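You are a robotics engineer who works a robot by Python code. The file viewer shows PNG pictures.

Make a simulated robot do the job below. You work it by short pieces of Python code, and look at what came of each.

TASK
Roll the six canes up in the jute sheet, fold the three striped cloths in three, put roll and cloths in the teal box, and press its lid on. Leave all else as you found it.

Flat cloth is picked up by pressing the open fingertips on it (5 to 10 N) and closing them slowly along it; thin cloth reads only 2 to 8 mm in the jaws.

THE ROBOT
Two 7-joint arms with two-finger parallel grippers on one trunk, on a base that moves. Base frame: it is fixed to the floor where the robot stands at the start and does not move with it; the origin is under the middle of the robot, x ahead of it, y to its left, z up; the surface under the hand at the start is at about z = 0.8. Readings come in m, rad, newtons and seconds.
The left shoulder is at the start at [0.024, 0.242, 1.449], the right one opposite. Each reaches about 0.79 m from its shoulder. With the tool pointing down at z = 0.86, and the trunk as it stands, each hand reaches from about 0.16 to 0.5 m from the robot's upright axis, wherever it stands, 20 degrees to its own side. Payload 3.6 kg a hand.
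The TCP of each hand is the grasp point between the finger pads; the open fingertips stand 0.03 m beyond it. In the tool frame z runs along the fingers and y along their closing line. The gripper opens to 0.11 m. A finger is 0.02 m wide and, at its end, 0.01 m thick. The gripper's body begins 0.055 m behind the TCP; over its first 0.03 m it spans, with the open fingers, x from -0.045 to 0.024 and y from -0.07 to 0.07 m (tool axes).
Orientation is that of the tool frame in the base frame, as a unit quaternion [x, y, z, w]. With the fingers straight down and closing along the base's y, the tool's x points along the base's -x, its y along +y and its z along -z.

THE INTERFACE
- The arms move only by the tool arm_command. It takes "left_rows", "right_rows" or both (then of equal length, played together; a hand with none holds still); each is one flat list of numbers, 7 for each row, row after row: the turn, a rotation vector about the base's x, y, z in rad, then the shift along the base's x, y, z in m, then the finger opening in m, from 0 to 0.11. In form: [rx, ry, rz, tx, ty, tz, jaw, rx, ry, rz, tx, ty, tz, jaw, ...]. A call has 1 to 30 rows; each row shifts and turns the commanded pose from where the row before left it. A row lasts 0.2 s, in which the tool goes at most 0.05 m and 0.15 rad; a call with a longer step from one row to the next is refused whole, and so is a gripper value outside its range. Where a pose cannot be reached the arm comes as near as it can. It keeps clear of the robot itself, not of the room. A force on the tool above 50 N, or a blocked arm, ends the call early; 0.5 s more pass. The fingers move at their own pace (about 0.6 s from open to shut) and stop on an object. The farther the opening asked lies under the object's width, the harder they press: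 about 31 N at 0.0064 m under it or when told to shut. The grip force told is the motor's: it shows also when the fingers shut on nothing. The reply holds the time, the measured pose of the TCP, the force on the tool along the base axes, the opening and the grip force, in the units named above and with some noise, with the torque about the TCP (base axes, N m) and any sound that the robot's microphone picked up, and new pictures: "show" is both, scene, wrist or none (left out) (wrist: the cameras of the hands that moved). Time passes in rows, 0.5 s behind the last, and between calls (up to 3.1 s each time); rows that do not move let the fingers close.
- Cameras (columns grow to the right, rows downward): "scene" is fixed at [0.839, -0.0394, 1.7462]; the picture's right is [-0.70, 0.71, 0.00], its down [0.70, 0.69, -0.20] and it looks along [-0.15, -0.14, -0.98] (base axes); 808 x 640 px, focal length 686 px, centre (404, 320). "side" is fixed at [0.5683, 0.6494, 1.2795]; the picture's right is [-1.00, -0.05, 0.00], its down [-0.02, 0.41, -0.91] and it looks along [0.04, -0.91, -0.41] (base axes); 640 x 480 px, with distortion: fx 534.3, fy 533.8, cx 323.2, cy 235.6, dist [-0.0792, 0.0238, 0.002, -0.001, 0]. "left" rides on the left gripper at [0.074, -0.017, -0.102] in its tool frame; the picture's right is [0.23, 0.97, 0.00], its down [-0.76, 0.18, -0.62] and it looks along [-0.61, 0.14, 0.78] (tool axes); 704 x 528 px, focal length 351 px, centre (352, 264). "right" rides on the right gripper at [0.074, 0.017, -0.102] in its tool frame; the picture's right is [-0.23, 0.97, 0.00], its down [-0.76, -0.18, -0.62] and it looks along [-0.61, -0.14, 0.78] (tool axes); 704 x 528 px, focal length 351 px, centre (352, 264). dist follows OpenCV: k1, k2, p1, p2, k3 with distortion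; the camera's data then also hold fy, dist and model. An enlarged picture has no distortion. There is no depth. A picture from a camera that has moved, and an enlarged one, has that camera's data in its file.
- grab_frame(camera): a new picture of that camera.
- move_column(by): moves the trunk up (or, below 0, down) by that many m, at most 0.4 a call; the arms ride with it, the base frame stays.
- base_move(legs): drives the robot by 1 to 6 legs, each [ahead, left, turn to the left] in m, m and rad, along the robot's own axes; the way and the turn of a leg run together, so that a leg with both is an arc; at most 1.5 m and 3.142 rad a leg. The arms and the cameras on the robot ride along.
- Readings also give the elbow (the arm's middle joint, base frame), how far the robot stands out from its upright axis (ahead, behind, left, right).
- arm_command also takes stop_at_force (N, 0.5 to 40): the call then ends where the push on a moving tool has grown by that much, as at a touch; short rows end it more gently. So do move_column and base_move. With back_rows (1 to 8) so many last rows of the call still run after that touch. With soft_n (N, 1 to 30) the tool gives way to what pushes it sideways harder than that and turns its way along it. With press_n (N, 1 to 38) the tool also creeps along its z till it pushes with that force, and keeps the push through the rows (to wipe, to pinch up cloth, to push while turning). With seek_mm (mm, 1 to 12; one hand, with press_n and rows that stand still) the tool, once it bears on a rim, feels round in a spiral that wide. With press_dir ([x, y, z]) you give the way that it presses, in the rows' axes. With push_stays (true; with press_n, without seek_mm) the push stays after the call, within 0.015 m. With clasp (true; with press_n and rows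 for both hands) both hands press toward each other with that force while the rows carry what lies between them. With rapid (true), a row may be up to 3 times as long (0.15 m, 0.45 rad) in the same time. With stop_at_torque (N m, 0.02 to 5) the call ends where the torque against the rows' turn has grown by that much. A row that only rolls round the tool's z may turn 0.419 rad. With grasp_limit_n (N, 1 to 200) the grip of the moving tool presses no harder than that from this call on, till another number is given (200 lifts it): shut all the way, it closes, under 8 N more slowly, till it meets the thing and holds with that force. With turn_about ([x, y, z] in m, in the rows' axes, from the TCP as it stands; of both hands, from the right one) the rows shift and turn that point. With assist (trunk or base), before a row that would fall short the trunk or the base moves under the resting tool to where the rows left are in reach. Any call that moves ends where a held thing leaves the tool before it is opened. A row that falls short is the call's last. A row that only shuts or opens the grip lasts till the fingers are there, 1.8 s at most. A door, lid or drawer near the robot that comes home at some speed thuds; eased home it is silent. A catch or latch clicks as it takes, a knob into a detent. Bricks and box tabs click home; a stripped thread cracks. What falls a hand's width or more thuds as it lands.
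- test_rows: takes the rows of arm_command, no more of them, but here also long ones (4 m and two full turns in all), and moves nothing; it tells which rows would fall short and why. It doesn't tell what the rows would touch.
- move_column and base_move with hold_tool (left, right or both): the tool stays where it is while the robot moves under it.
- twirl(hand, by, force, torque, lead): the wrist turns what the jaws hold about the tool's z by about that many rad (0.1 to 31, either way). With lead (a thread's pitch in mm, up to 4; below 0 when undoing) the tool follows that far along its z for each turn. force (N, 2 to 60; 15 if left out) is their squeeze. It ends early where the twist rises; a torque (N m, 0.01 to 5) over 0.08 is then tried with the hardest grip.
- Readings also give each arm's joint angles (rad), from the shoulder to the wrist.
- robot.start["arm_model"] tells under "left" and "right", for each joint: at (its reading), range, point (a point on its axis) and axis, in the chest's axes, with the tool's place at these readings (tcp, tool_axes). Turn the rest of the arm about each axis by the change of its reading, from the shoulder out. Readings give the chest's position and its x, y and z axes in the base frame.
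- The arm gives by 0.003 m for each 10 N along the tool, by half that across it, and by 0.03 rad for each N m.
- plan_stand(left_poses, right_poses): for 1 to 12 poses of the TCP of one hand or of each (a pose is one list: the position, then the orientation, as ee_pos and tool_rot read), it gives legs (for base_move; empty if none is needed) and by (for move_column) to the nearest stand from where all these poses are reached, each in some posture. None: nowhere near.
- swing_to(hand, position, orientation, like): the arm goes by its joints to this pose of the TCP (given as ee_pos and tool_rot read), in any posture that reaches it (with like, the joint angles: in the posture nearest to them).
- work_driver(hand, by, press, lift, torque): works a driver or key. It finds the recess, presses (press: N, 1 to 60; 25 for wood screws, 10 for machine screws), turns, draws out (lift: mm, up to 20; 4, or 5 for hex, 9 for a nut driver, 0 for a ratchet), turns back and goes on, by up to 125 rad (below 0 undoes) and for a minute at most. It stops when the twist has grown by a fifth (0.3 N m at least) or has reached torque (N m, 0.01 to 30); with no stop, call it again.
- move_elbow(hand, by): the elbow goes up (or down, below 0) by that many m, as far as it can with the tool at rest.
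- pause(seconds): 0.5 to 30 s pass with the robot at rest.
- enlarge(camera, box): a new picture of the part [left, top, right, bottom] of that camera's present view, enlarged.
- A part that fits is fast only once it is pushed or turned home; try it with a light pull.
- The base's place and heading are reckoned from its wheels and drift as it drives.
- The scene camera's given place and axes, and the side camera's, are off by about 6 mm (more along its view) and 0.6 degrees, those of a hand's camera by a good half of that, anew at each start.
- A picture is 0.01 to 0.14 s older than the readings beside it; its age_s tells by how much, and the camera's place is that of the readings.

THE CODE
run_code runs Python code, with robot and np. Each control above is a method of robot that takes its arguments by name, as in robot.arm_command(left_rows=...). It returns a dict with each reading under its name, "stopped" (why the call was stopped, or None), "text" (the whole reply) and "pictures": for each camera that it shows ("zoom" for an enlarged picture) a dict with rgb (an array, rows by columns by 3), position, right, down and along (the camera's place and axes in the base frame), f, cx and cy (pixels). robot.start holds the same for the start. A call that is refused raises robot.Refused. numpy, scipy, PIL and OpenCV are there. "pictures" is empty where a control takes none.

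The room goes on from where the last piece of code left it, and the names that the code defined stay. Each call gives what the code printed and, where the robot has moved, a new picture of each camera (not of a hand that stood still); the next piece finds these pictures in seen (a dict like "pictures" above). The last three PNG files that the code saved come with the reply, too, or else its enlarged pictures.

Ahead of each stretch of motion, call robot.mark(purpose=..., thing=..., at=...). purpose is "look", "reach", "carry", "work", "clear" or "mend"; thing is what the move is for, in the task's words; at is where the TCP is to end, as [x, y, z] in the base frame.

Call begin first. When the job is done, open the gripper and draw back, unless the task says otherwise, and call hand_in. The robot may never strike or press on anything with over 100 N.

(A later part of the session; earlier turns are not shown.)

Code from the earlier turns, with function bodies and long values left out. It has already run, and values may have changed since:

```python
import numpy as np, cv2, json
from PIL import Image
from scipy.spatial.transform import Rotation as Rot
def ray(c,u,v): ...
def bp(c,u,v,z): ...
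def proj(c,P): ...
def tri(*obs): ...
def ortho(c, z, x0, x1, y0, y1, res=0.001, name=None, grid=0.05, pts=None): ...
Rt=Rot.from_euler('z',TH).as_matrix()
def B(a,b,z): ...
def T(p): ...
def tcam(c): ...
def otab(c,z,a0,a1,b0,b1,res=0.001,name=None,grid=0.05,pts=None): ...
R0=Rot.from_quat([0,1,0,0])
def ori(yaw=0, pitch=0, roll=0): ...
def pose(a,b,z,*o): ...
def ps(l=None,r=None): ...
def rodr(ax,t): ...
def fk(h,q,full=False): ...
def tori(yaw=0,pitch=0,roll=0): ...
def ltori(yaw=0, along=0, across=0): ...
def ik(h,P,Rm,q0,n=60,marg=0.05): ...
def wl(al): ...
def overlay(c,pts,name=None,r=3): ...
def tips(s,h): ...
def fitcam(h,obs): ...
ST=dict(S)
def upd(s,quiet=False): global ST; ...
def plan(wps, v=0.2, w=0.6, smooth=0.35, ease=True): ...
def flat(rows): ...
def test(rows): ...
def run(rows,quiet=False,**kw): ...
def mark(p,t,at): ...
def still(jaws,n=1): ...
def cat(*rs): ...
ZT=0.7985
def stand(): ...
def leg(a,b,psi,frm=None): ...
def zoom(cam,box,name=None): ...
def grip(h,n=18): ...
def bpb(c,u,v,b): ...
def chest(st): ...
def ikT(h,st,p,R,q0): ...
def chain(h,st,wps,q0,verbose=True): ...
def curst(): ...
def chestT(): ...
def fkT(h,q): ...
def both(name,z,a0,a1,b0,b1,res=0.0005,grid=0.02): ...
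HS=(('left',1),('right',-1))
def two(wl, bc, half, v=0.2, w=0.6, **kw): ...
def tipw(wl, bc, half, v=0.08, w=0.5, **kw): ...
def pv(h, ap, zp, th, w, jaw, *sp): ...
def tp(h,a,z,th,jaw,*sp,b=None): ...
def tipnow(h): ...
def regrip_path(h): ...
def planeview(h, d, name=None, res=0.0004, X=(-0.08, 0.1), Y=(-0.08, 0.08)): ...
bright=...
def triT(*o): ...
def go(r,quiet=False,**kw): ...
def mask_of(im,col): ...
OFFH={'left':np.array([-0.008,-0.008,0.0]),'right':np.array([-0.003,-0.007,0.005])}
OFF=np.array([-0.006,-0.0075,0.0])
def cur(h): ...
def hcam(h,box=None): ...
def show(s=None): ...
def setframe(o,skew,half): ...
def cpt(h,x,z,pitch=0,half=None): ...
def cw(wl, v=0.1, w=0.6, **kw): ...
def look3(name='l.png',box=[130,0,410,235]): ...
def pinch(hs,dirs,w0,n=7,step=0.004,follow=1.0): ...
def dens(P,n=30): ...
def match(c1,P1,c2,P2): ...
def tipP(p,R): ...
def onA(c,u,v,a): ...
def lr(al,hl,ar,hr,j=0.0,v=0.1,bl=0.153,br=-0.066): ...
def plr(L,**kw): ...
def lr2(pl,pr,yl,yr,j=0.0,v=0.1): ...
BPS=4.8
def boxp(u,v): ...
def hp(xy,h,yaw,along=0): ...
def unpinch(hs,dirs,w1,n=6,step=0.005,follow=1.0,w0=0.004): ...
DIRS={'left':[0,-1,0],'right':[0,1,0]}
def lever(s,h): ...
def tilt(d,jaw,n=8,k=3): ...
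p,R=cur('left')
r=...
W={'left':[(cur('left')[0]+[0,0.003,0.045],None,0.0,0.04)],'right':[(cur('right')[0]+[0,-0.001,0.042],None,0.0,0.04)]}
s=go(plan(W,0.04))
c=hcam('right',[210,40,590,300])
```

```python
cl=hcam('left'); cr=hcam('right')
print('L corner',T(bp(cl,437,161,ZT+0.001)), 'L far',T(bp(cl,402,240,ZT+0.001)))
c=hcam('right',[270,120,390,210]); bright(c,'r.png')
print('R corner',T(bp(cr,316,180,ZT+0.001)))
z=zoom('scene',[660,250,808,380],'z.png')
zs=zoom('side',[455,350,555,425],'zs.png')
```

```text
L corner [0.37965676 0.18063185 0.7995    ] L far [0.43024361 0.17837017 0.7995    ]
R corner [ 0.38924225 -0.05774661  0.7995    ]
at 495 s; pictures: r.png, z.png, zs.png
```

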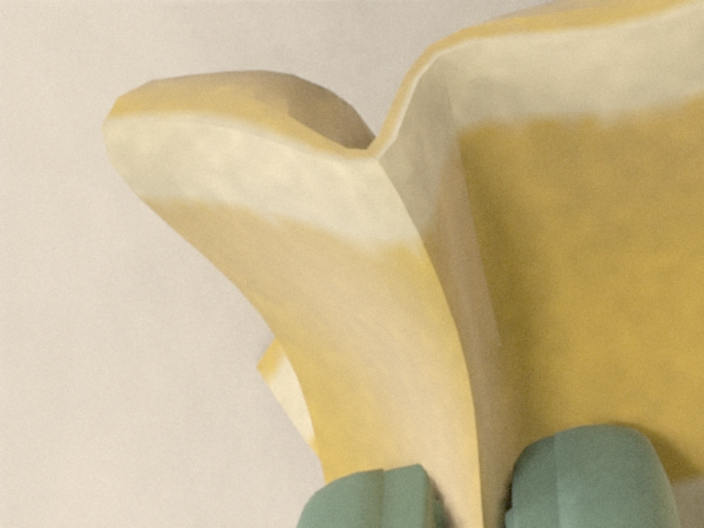

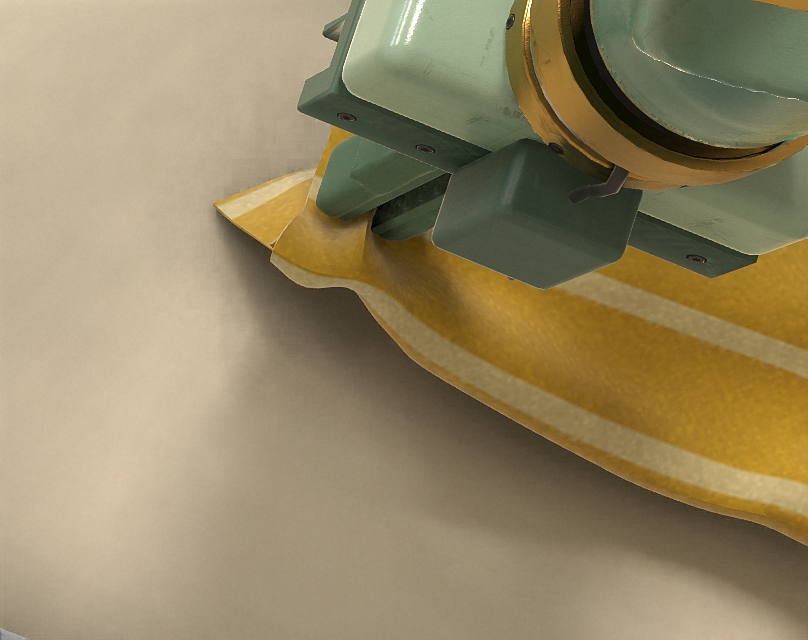

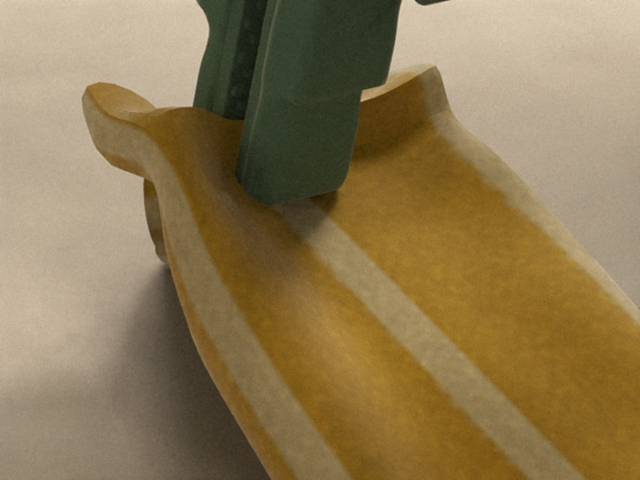

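```python
mark('carry','yellow striped cloth',[0.50,-0.475,ZT+0.22])
W={'left':[(cur('left')[0]+[0.02,0,0.08],None,0.0,0.1),(cur('left')[0]+[0.05,0,0.15],None,0.0,0.14)],'right':[(cur('right')[0]+[0.022,0,0.08],None,0.0,0.1),(cur('right')[0]+[0.053,0,0.15],None,0.0,0.14)]}
s=go(plan(W,0.1),quiet=True)
zs=zoom('side',[400,200,640,480],'zs.png')
BST=boxp(-0.671,0); print(BST)
s=upd(robot.base_move(legs=[leg(BST[0],BST[1]-0.006,BPS)]))
print(stand())
zs=zoom('side',[240,100,480,330],'zs2.png')
```

```text
[ 0.04035329 -0.51514783]
t 501.4 stopped: None
  left tip [ 0.4909 -0.4015  0.9922] z [ 0.    0.02 -1.  ] yaw 4.1 w 0.004 g 31.0 F [-0.2 -0.7  0.3] q [ 1.76  0.45 -1.75  1.75  2.14 -1.73  1.81] el [ 0.35 -0.15  1.26]
  right tip [ 0.5027 -0.5739  0.9925] z [ 0.01 -0.03 -1.  ] yaw 4.6 w 0.0047 g 31.0 F [-0.4  1.1 -0.3] q [ 1.78  0.42 -1.77  1.74  2.16 -1.72  1.83] el [ 0.41 -0.84  1.26]
   stops so far: 1
[ 0.03782473 -0.53067681  4.625805  ]
at 502 s; pictures: scene, right, left, side, zs.png, zs2.png
```

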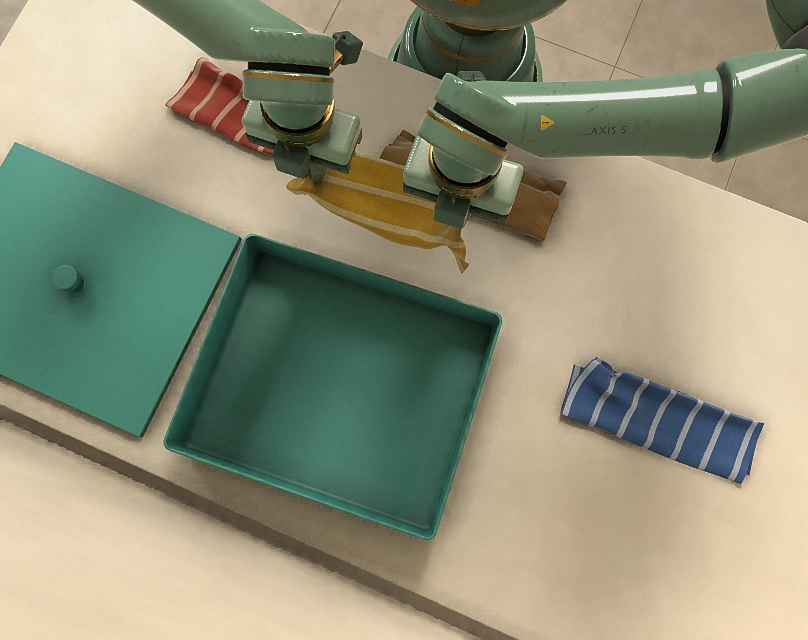

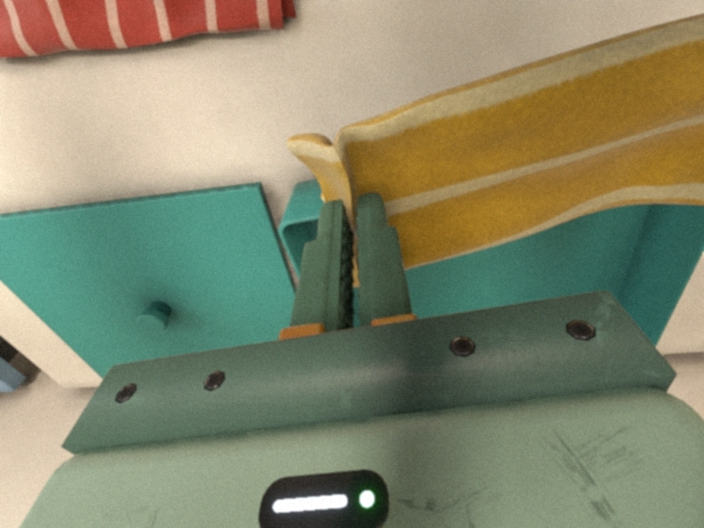

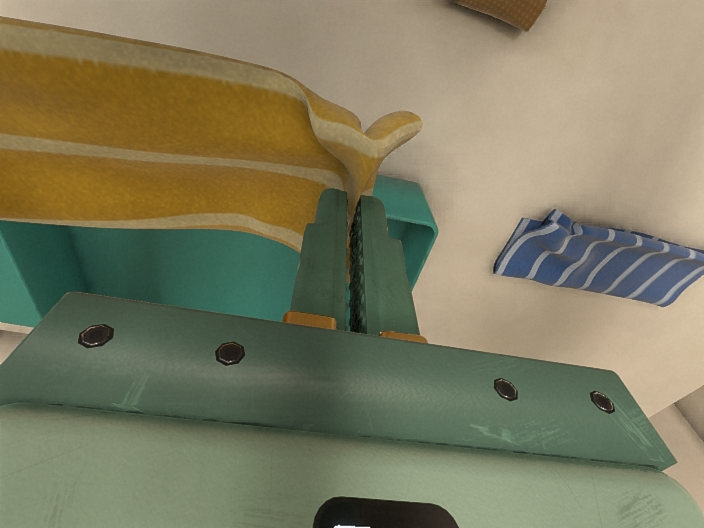

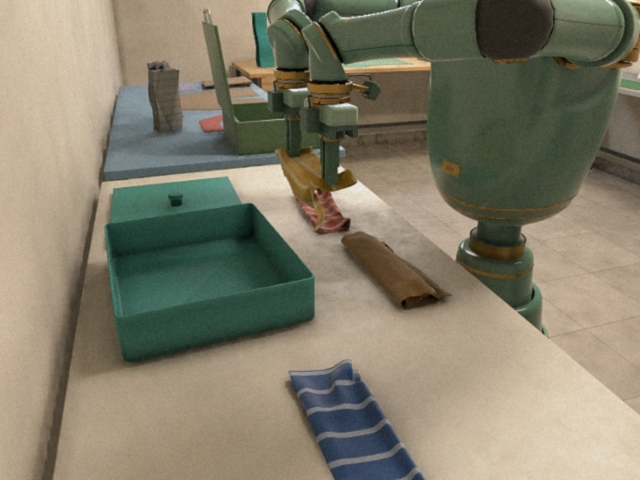

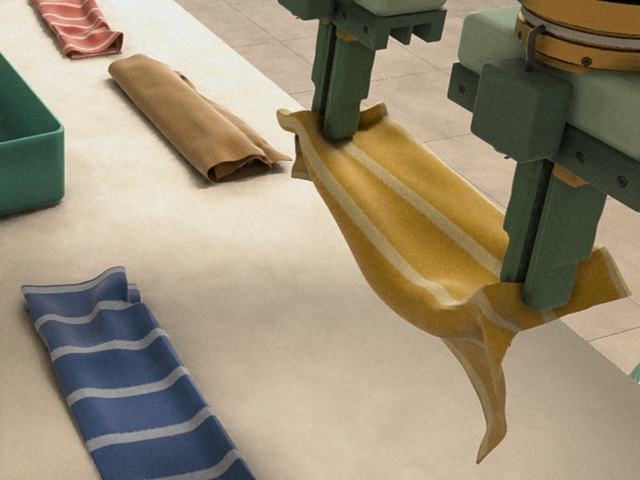

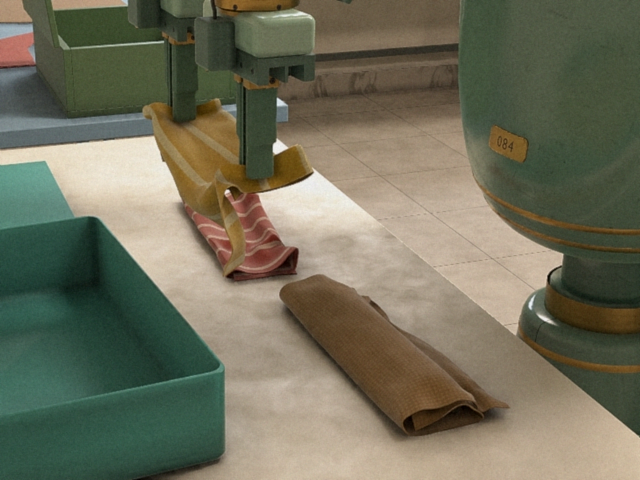

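```python
c=robot.grab_frame(camera='scene')['pictures']['scene']
zc=zoom('scene',[140,200,540,560])
ims=[otab(hcam('left'),0.877,0.52,0.66,-0.38,-0.24,0.0004,grid=0.02),otab(zc,0.877,0.52,0.66,-0.38,-0.24,0.0004,grid=0.02)]
ims2=[otab(hcam('right'),0.877,0.54,0.68,-0.72,-0.58,0.0004,grid=0.02),otab(zc,0.877,0.54,0.68,-0.72,-0.58,0.0004,grid=0.02)]
Image.fromarray(np.vstack([np.hstack(ims),np.hstack(ims2)])).save('cal.png')
print(triT((zoom('scene',[400,200,500,290]),0,0),(zs,230,275)) if False else '')
```

```text
at 502 s; pictures: cal.png
```

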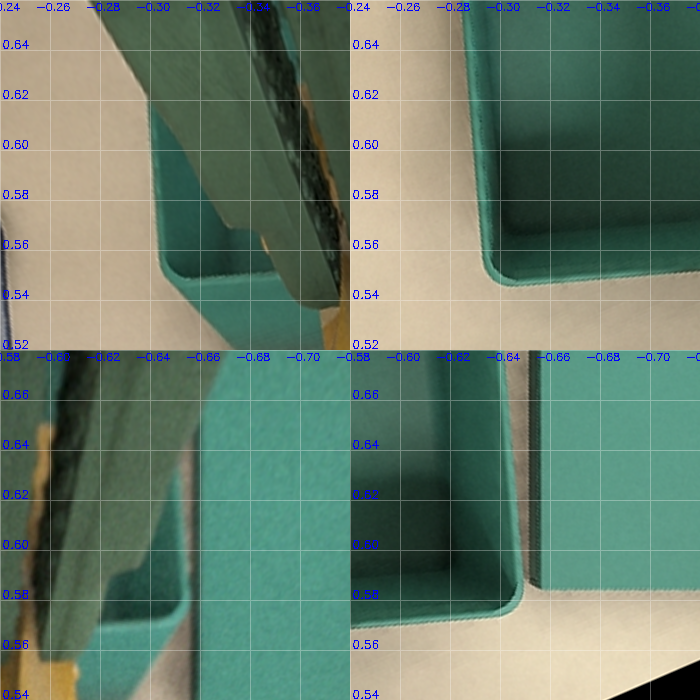

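```python
OFFH['left']=np.array([-0.007,-0.008,0.0]); OFFH['right']=np.array([-0.008,-0.009,0.005]); OFF[:]=[-0.0075,-0.0085,0]
s=upd(robot.move_column(by=-0.125,hold_tool='both'))
print(ST['chest position'])
def tipc(h): p,R=cur(h); return p+R.apply([0,0,0.03])
HALF=np.linalg.norm((tipc('left')-tipc('right'))[:2])/2; print(HALF)
AC={'left':1.25,'right':-1.5}
def bxp(h,u,hgt,along=0,half=None,v0=0.0):
    sg=dict(HS)[h]; xy=boxp(u,v0+sg*(half or HALF))
    R=Rot.from_euler('z',BPS,degrees=True)*Rot.from_euler('y',-along,degrees=True)*Rot.from_euler('x',AC[h],degrees=True)*R0
    return tipP((xy[0],xy[1],hgt),R)
def bw(wl,v=0.1,w=0.6,**kw):
    return plan({h:[bxp(h,*x[:3],half=(x[5] if len(x)>5 else None))+(x[3],x[4]) for x in wl] for h in ('left','right')},v,w,**kw)
print(bxp('left',0,0)[1].apply([0,0,1]),cur('left')[1].apply([0,0,1]))
mark('carry','yellow striped cloth',[0.64,-0.465,ZT+0.14])
r=bw([(-0.10,0.19,0,0.0,0.12),(-0.078,0.17,0,0.0,0.1),(-0.075,0.108,0,0.0,0.08)])
s=go(r)
zs=zoom('side',[120,150,330,320],'zs.png')
z=zoom('scene',[200,180,520,440],'z.png')
```

```text
t 504.9 stopped: None
  left tip [ 0.4903 -0.3924  0.9922] z [ 0.    0.02 -1.  ] yaw 4.1 w 0.004 g 31.2 F [-0.2 -0.5  0.7] q [ 2.15  0.49 -1.68  1.87  2.5  -1.9   1.96] el [ 0.37 -0.14  1.21]
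  right tip [ 0.504  -0.5676  0.9925] z [ 0.   -0.04 -1.  ] yaw 4.4 w 0.0047 g 31.1 F [-0.6  1.1 -0.2] q [ 2.18  0.46 -1.69  1.85  2.52 -1.9   1.98] el [ 0.43 -0.85  1.22]
   stops so far: 1
[0.2916, -0.4471, 1.1167]
0.0878963981871058
[-0.00182542  0.02173838 -0.99976203] [ 0.00127704  0.02204997 -0.99975605]
t 507.8 stopped: None
  left tip [ 0.6265 -0.3772  0.9065] z [-0.    0.02 -1.  ] yaw 4.4 w 0.004 g 31.2 F [-0.1 -0.6  0.7] q [ 1.88  0.3  -1.67  1.25  2.26 -1.88  1.54] el [ 0.41 -0.19  1.14]
  right tip [ 0.6415 -0.5524  0.9056] z [ 0.   -0.02 -1.  ] yaw 4.8 w 0.0047 g 30.9 F [-0.6  1.4 -0.4] q [ 1.89  0.26 -1.68  1.22  2.27 -1.87  1.55] el [ 0.46 -0.79  1.14]
   stops so far: 1
at 508 s; pictures: scene, right, left, side, zs.png, z.png
```

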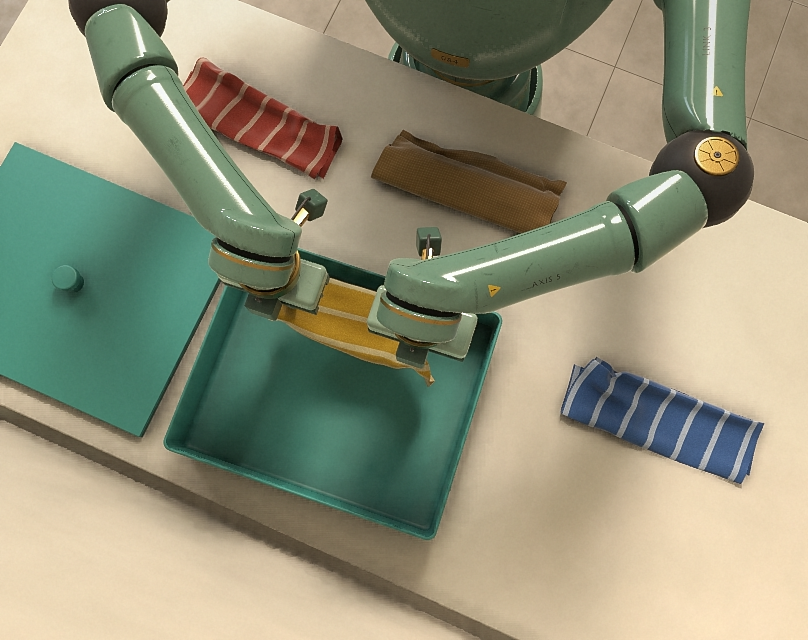

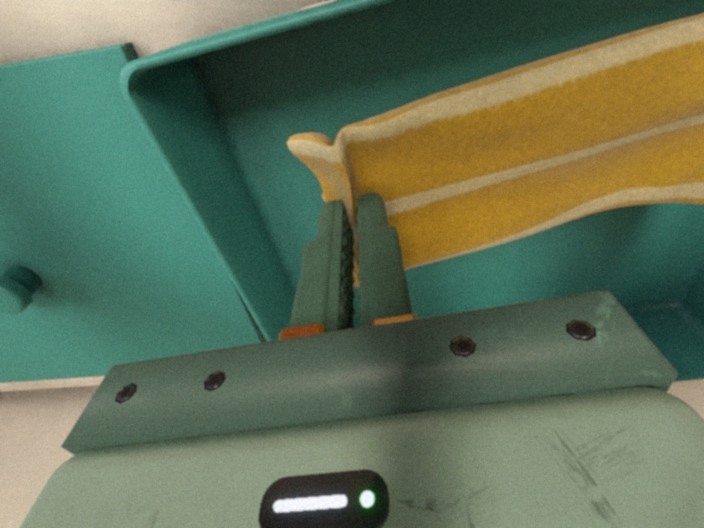

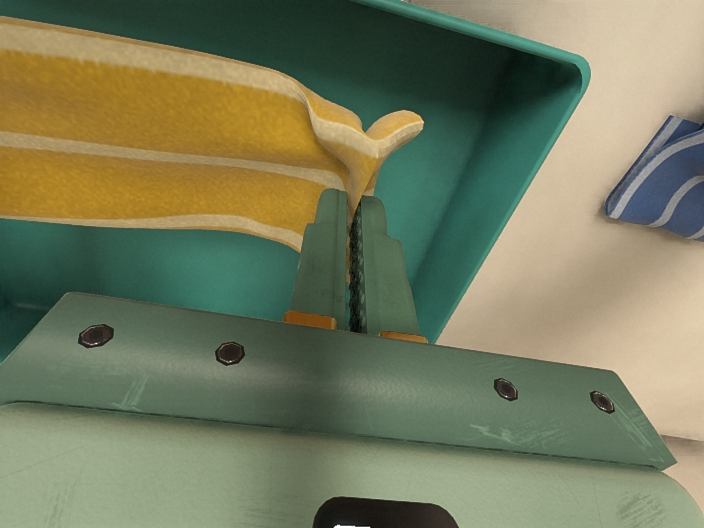

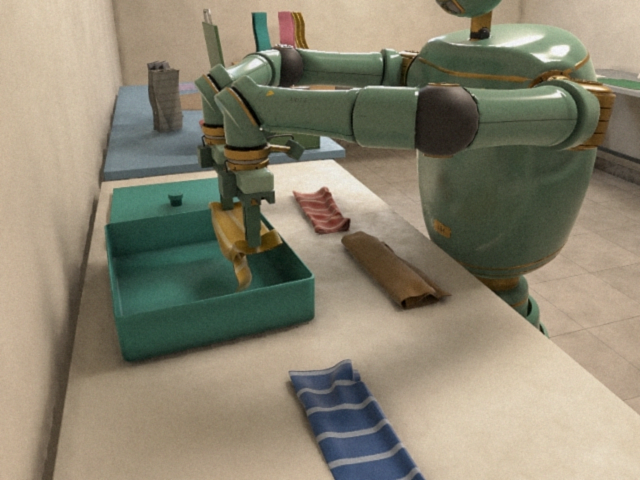

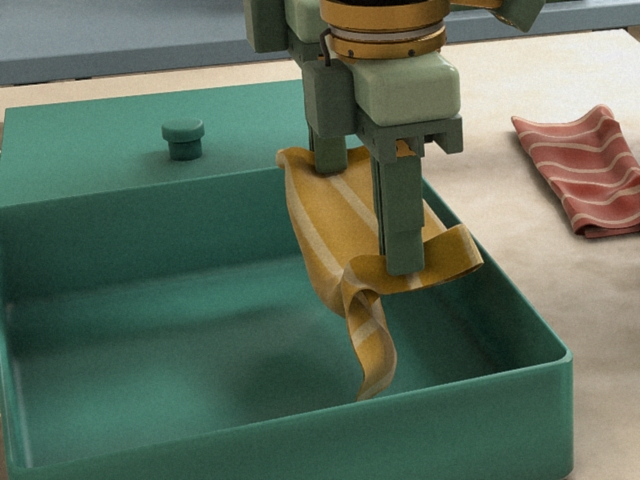

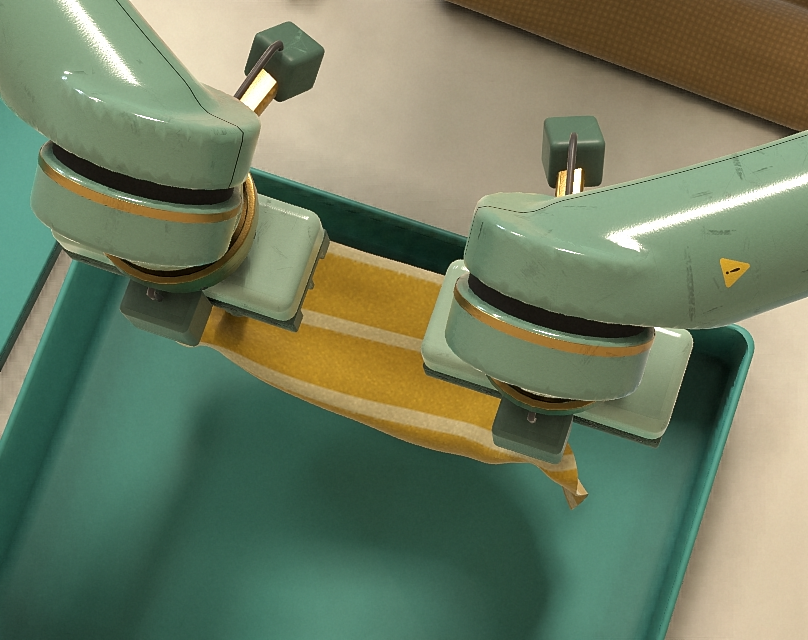

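```python
mark('carry','yellow striped cloth',[0.73,-0.457,ZT+0.04])
r=bw([(-0.072,0.086,0,0.0,0.06),(-0.045,0.072,2,0.0,0.07),(-0.005,0.042,6,0.0,0.07),(0.022,0.016,8,0.0,0.06)])
s=go(r)
z=zoom('scene',[200,240,500,500],'z.png')
c=hcam('left',[120,40,500,300]); bright(c,'l.png',0.7)
c=hcam('right',[210,40,590,300]); bright(c,'r.png',0.7)
```

```text
t 511.2 stopped: None
  left tip [ 0.7241 -0.3703  0.8149] z [ 0.14  0.03 -0.99] yaw 5.1 w 0.004 g 31.3 F [-0.1 -0.8  0.7] q [ 1.66  0.03 -1.62  0.61  1.91 -1.59  1.08] el [ 0.42 -0.28  1.07]
  right tip [ 0.7382 -0.5447  0.8148] z [ 0.14 -0.01 -0.99] yaw 4.9 w 0.0047 g 31.3 F [-0.8  1.3 -0.1] q [ 1.68 -0.02 -1.63  0.55  1.94 -1.6   1.06] el [ 0.45 -0.7   1.07]
   stops so far: 1
at 511 s; pictures: scene, right, left, side, z.png, l.png, r.png
```

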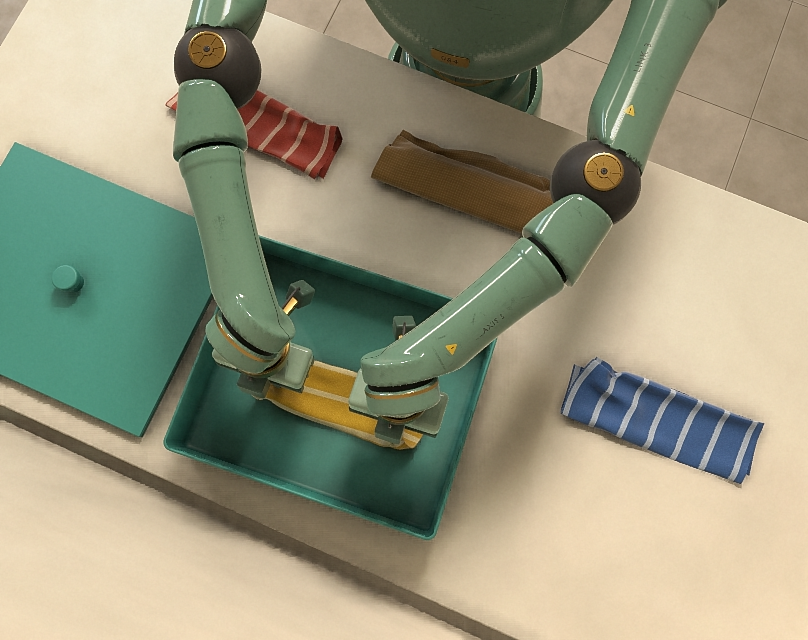

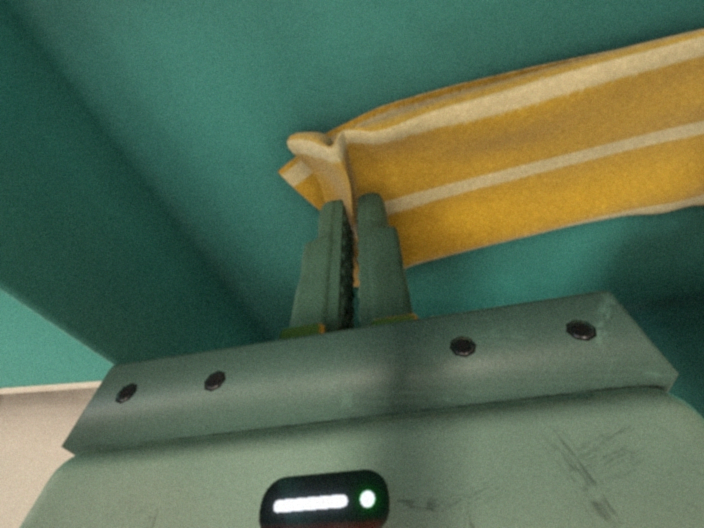

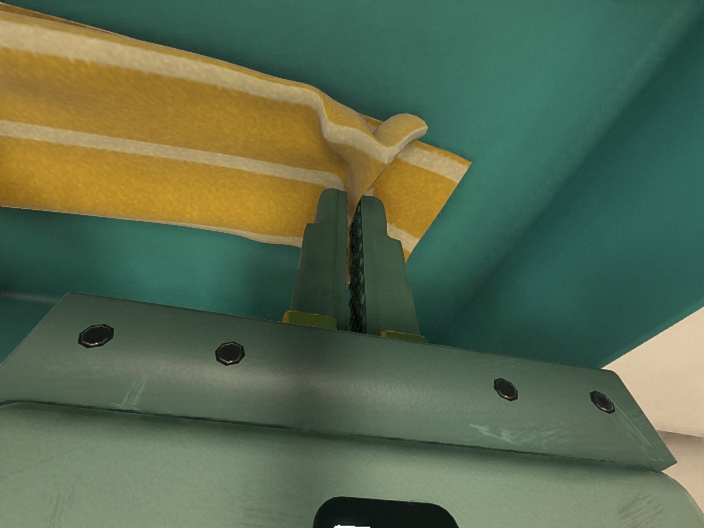

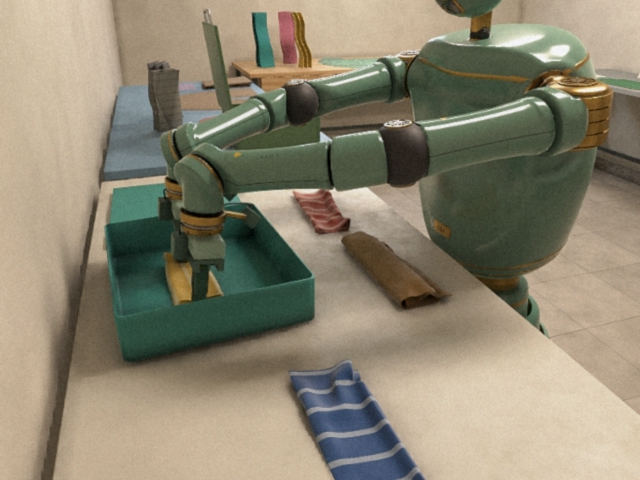

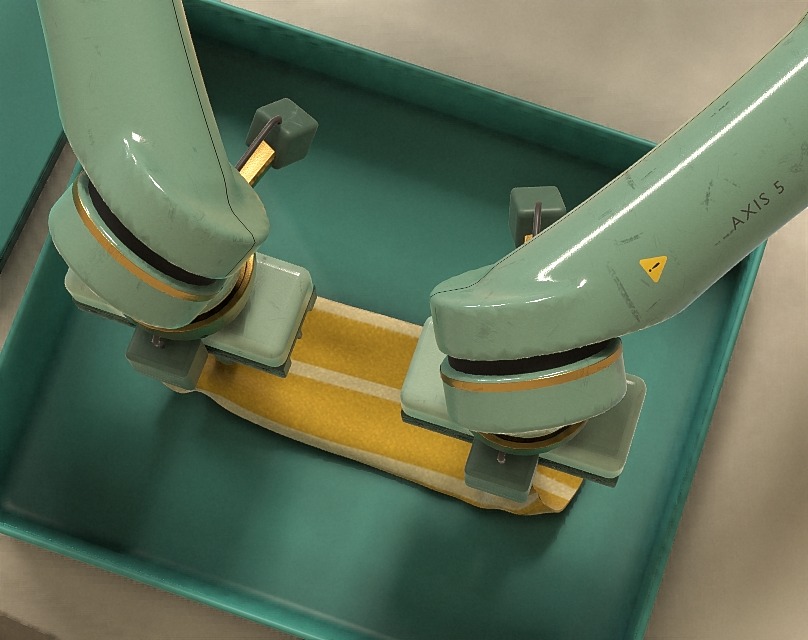

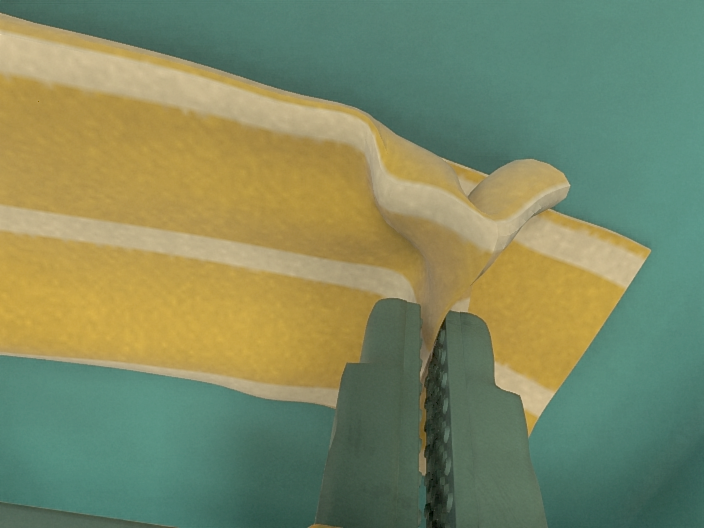

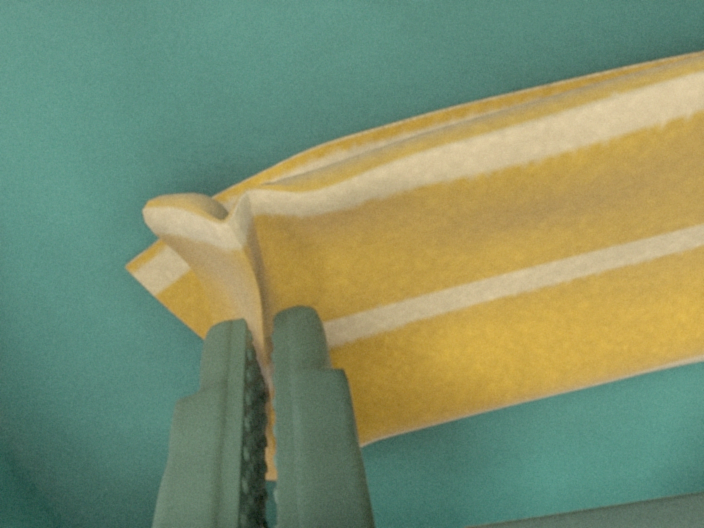

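```python
mark('clear','yellow striped cloth',[0.73,-0.457,ZT+0.035])
r=bw([(0.023,0.009,8,0.0,0.04)])
s=go(r,quiet=True)
s=run(still({'left':0.0,'right':0.0},3),press_n=5,quiet=True); print(tipc('left'),tipc('right'),T(s['left_wrist_force']),T(s['right_wrist_force']))
nb=np.array([-np.sin(np.radians(BPS)),np.cos(np.radians(BPS)),0])
DB={'left':-nb,'right':nb}
s=unpinch(['left','right'],DB,0.034,n=5)
print(lever(s,'left'),lever(s,'right'))
c=hcam('left',[120,40,500,300]); bright(c,'l.png',0.7)
c=hcam('right',[210,40,590,300]); bright(c,'r.png',0.7)
```

```text
[ 0.72434589 -0.36940042  0.80549888] [ 0.7394279  -0.54472442  0.80560252] [ 0.25047868 -0.73977052  2.4       ] [0.15211011 1.22754328 4.1       ]
t 514.6 stopped: None
  left tip [ 0.7238 -0.3546  0.8037] z [ 0.13  0.03 -0.99] yaw 4.8 w 0.0343 g 0.3 F [-0.1 -1.7  3.6] q [ 1.64  0.06 -1.6   0.61  1.9  -1.57  1.04] el [ 0.42 -0.26  1.06]
  right tip [ 0.7412 -0.5592  0.8051] z [ 0.14 -0.01 -0.99] yaw 4.5 w 0.0344 g 0.8 F [-0.7  2.2  3. ] q [ 1.66  0.01 -1.62  0.56  1.92 -1.58  1.04] el [ 0.45 -0.71  1.07]
   stops so far: 1
-0.004675218779237526 -0.0030402811230123075
at 515 s; pictures: scene, right, left, side, l.png, r.png
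```

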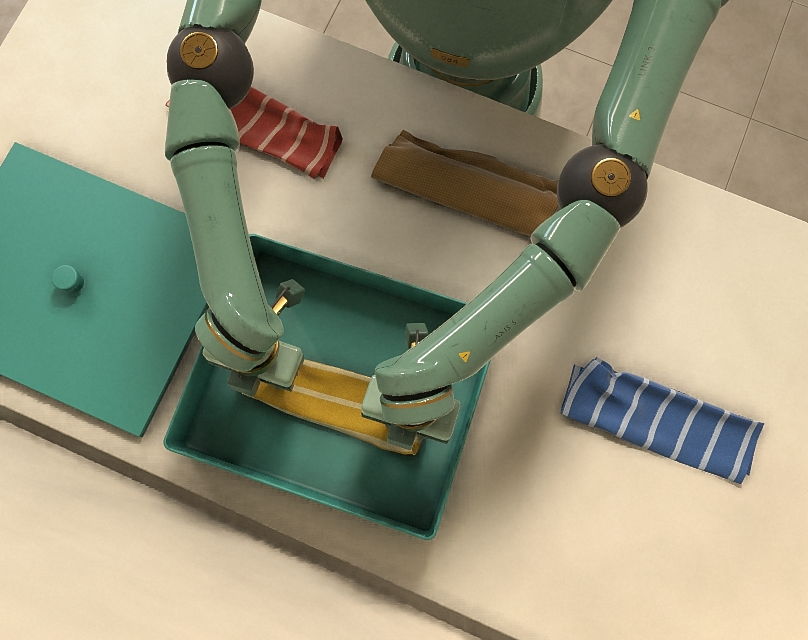

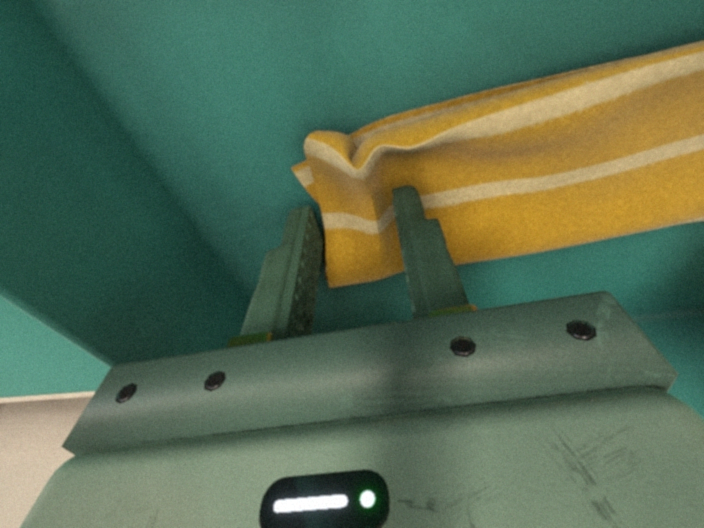

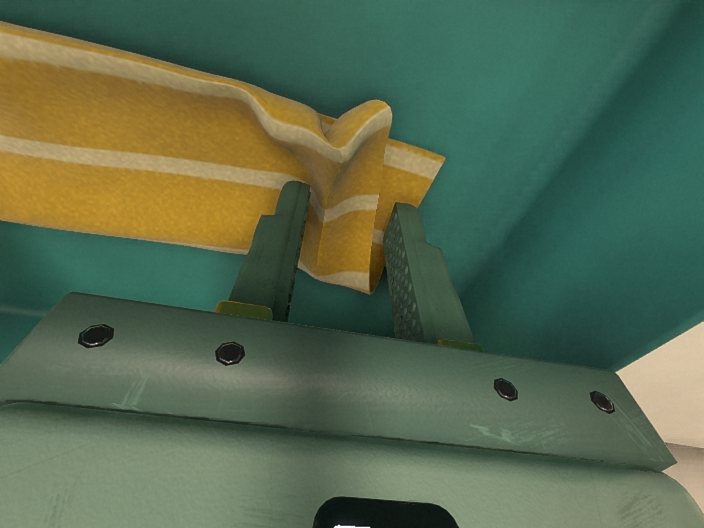

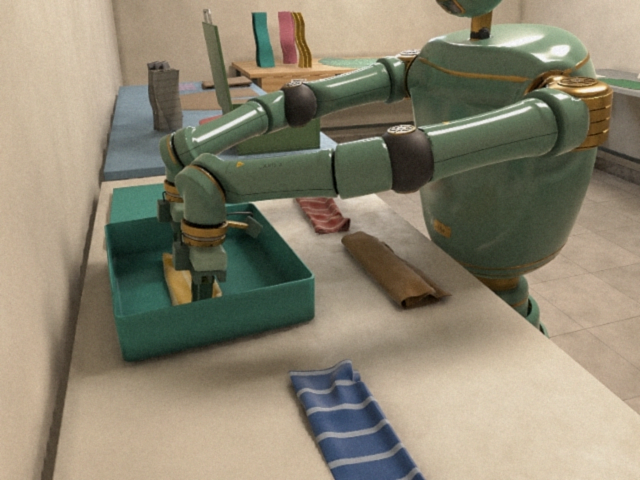

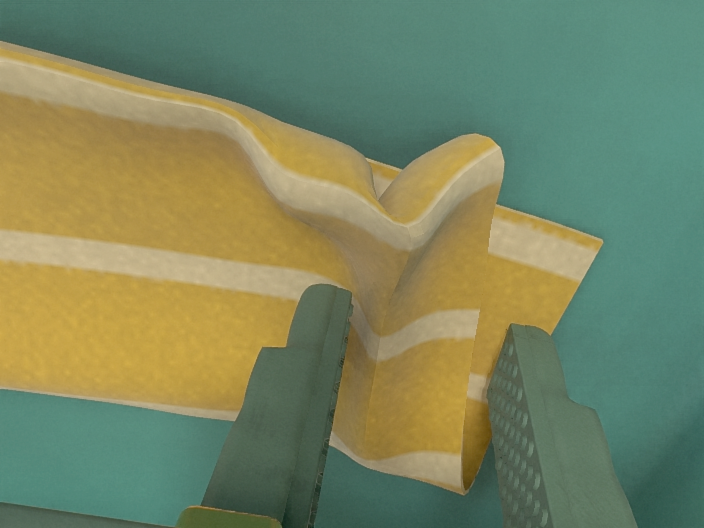

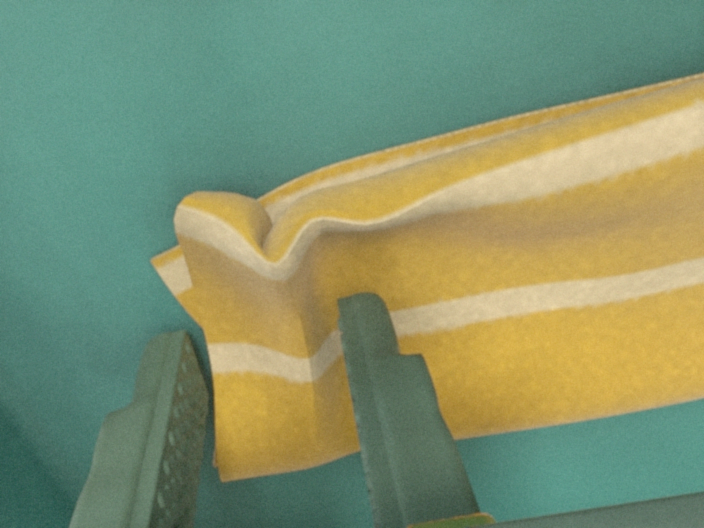

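```python
mark('work','yellow striped cloth',[0.73,-0.457,ZT+0.035])
rows={}
for h in ('left','right'):
    d=-Rt@DB[h]*0.0039
    rows[h]=np.array([[0,0,0,*d,w] for w in (0.034,0.030,0.030,0.026,0.026,0.022)])
s=run(rows,press_n=2.5)
c=hcam('left',[120,40,500,300]); bright(c,'l.png',0.7)
c=hcam('right',[210,40,590,300]); bright(c,'r.png',0.7)
```

```text
t 516.3 stopped: None
  left tip [ 0.7217 -0.3307  0.8036] z [ 0.14  0.03 -0.99] yaw 4.8 w 0.0218 g 0.1 F [-0.1 -0.5  0.9] q [ 1.64  0.14 -1.6   0.69  1.88 -1.57  1.04] el [ 0.42 -0.24  1.06]
  right tip [ 0.7426 -0.5835  0.8051] z [ 0.14 -0.01 -0.99] yaw 4.6 w 0.0206 g 1.0 F [-0.6  1.1  2. ] q [ 1.66  0.1  -1.62  0.67  1.9  -1.58  1.06] el [ 0.46 -0.74  1.07]
   stops so far: 1
at 516 s; pictures: scene, right, left, side, l.png, r.png
```

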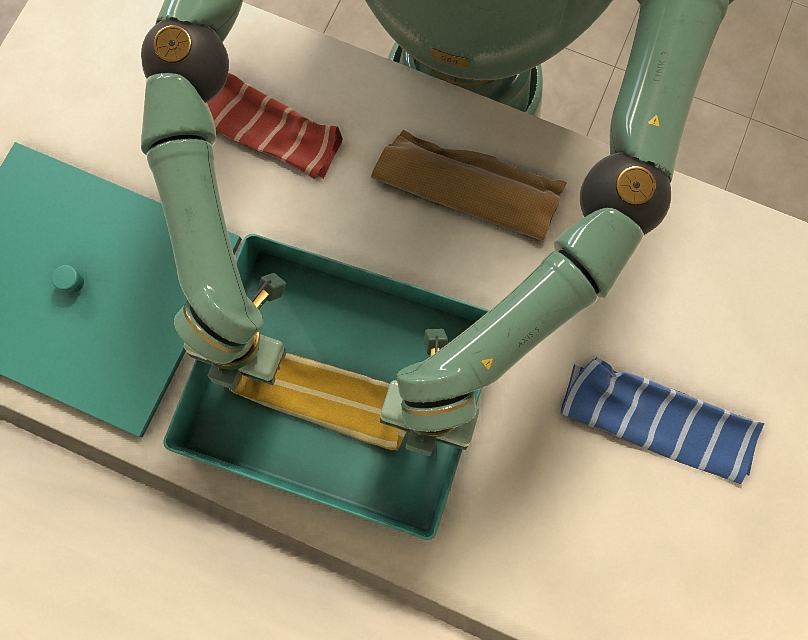

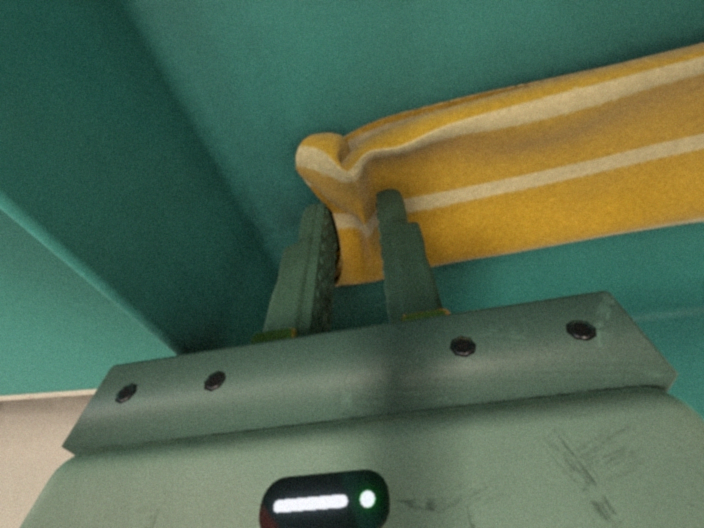

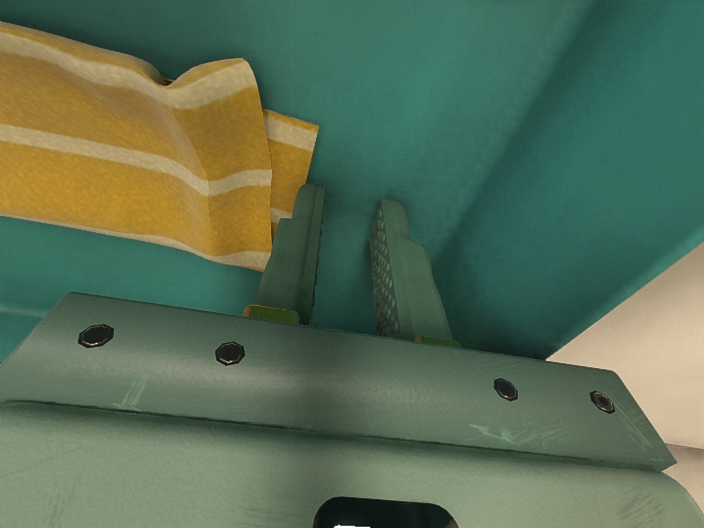

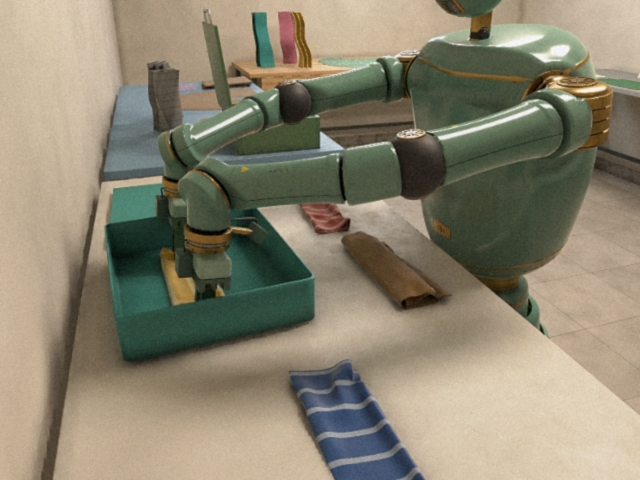

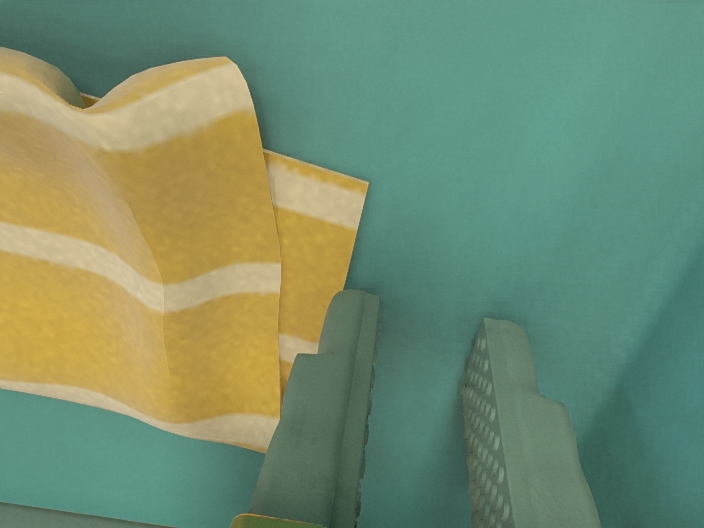

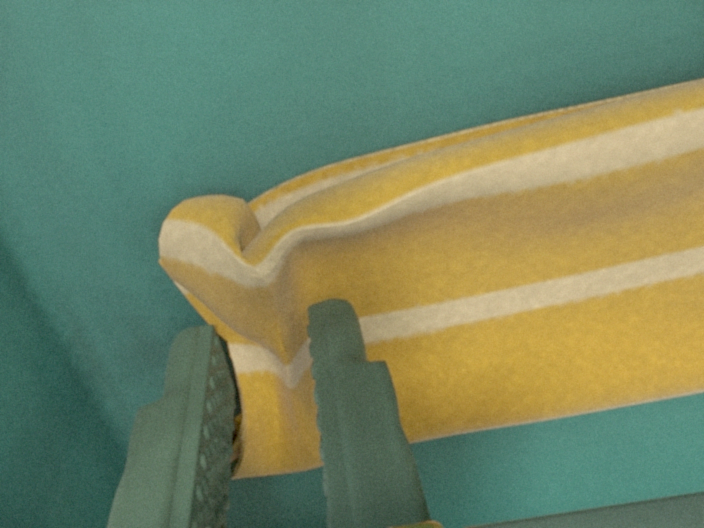

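```python
mark('clear','yellow striped cloth',[0.58,-0.47,ZT+0.15])
r=bw([(0.02,0.05,6,0.026,0.1,0.126),(-0.01,0.11,3,0.034,0.15,0.118),(-0.125,0.12,0,0.034,0.2,0.10)])
s=go(r)
z=zoom('scene',[200,300,460,510],'z.png')
Image.fromarray(otab(z,ZT+0.008,0.64,0.82,-0.64,-0.3,0.0004,grid=0.02)).save('o.png')
mark('reach','blue striped cloth',[0.575,-0.04,ZT+0.15])
s=upd(robot.base_move(legs=[leg(0.03,-0.045,1.5)]))
print(stand())
both('b0.png',ZT+0.004,0.5,0.68,-0.2,0.14,res=0.0004)
```

```text
t 518.8 stopped: None
  left tip [ 0.5767 -0.3696  0.9184] z [ 0.    0.02 -1.  ] yaw 4.9 w 0.0338 g 0.0 F [ 0.3 -0.1  0.7] q [ 1.92  0.44 -1.65  1.55  2.28 -1.9   1.72] el [ 0.39 -0.15  1.14]
  right tip [ 0.593  -0.5686  0.9175] z [ 0.   -0.03 -1.  ] yaw 4.9 w 0.0337 g 0.0 F [-0.4  0.7  0.2] q [ 1.93  0.39 -1.66  1.52  2.3  -1.9   1.73] el [ 0.45 -0.83  1.15]
   stops so far: 1
t 521.8 stopped: None
  left tip [0.5731 0.0846 0.9186] z [ 0.    0.02 -1.  ] yaw 1.9 w 0.0338 g 0.1 F [-0.2 -0.2  0.4] q [ 1.92  0.44 -1.65  1.56  2.28 -1.9   1.72] el [0.4  0.31 1.14]
  right tip [ 0.5798 -0.1164  0.9177] z [-0.   -0.03 -1.  ] yaw 1.9 w 0.0337 g 0.0 F [-0.7  0.5  0. ] q [ 1.93  0.39 -1.66  1.52  2.3  -1.91  1.73] el [ 0.43 -0.37  1.15]
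   stops so far: 1
[ 0.02957961 -0.03539135  1.70372025]
at 522 s; pictures: scene, right, left, side, z.png, o.png, b0.png
```

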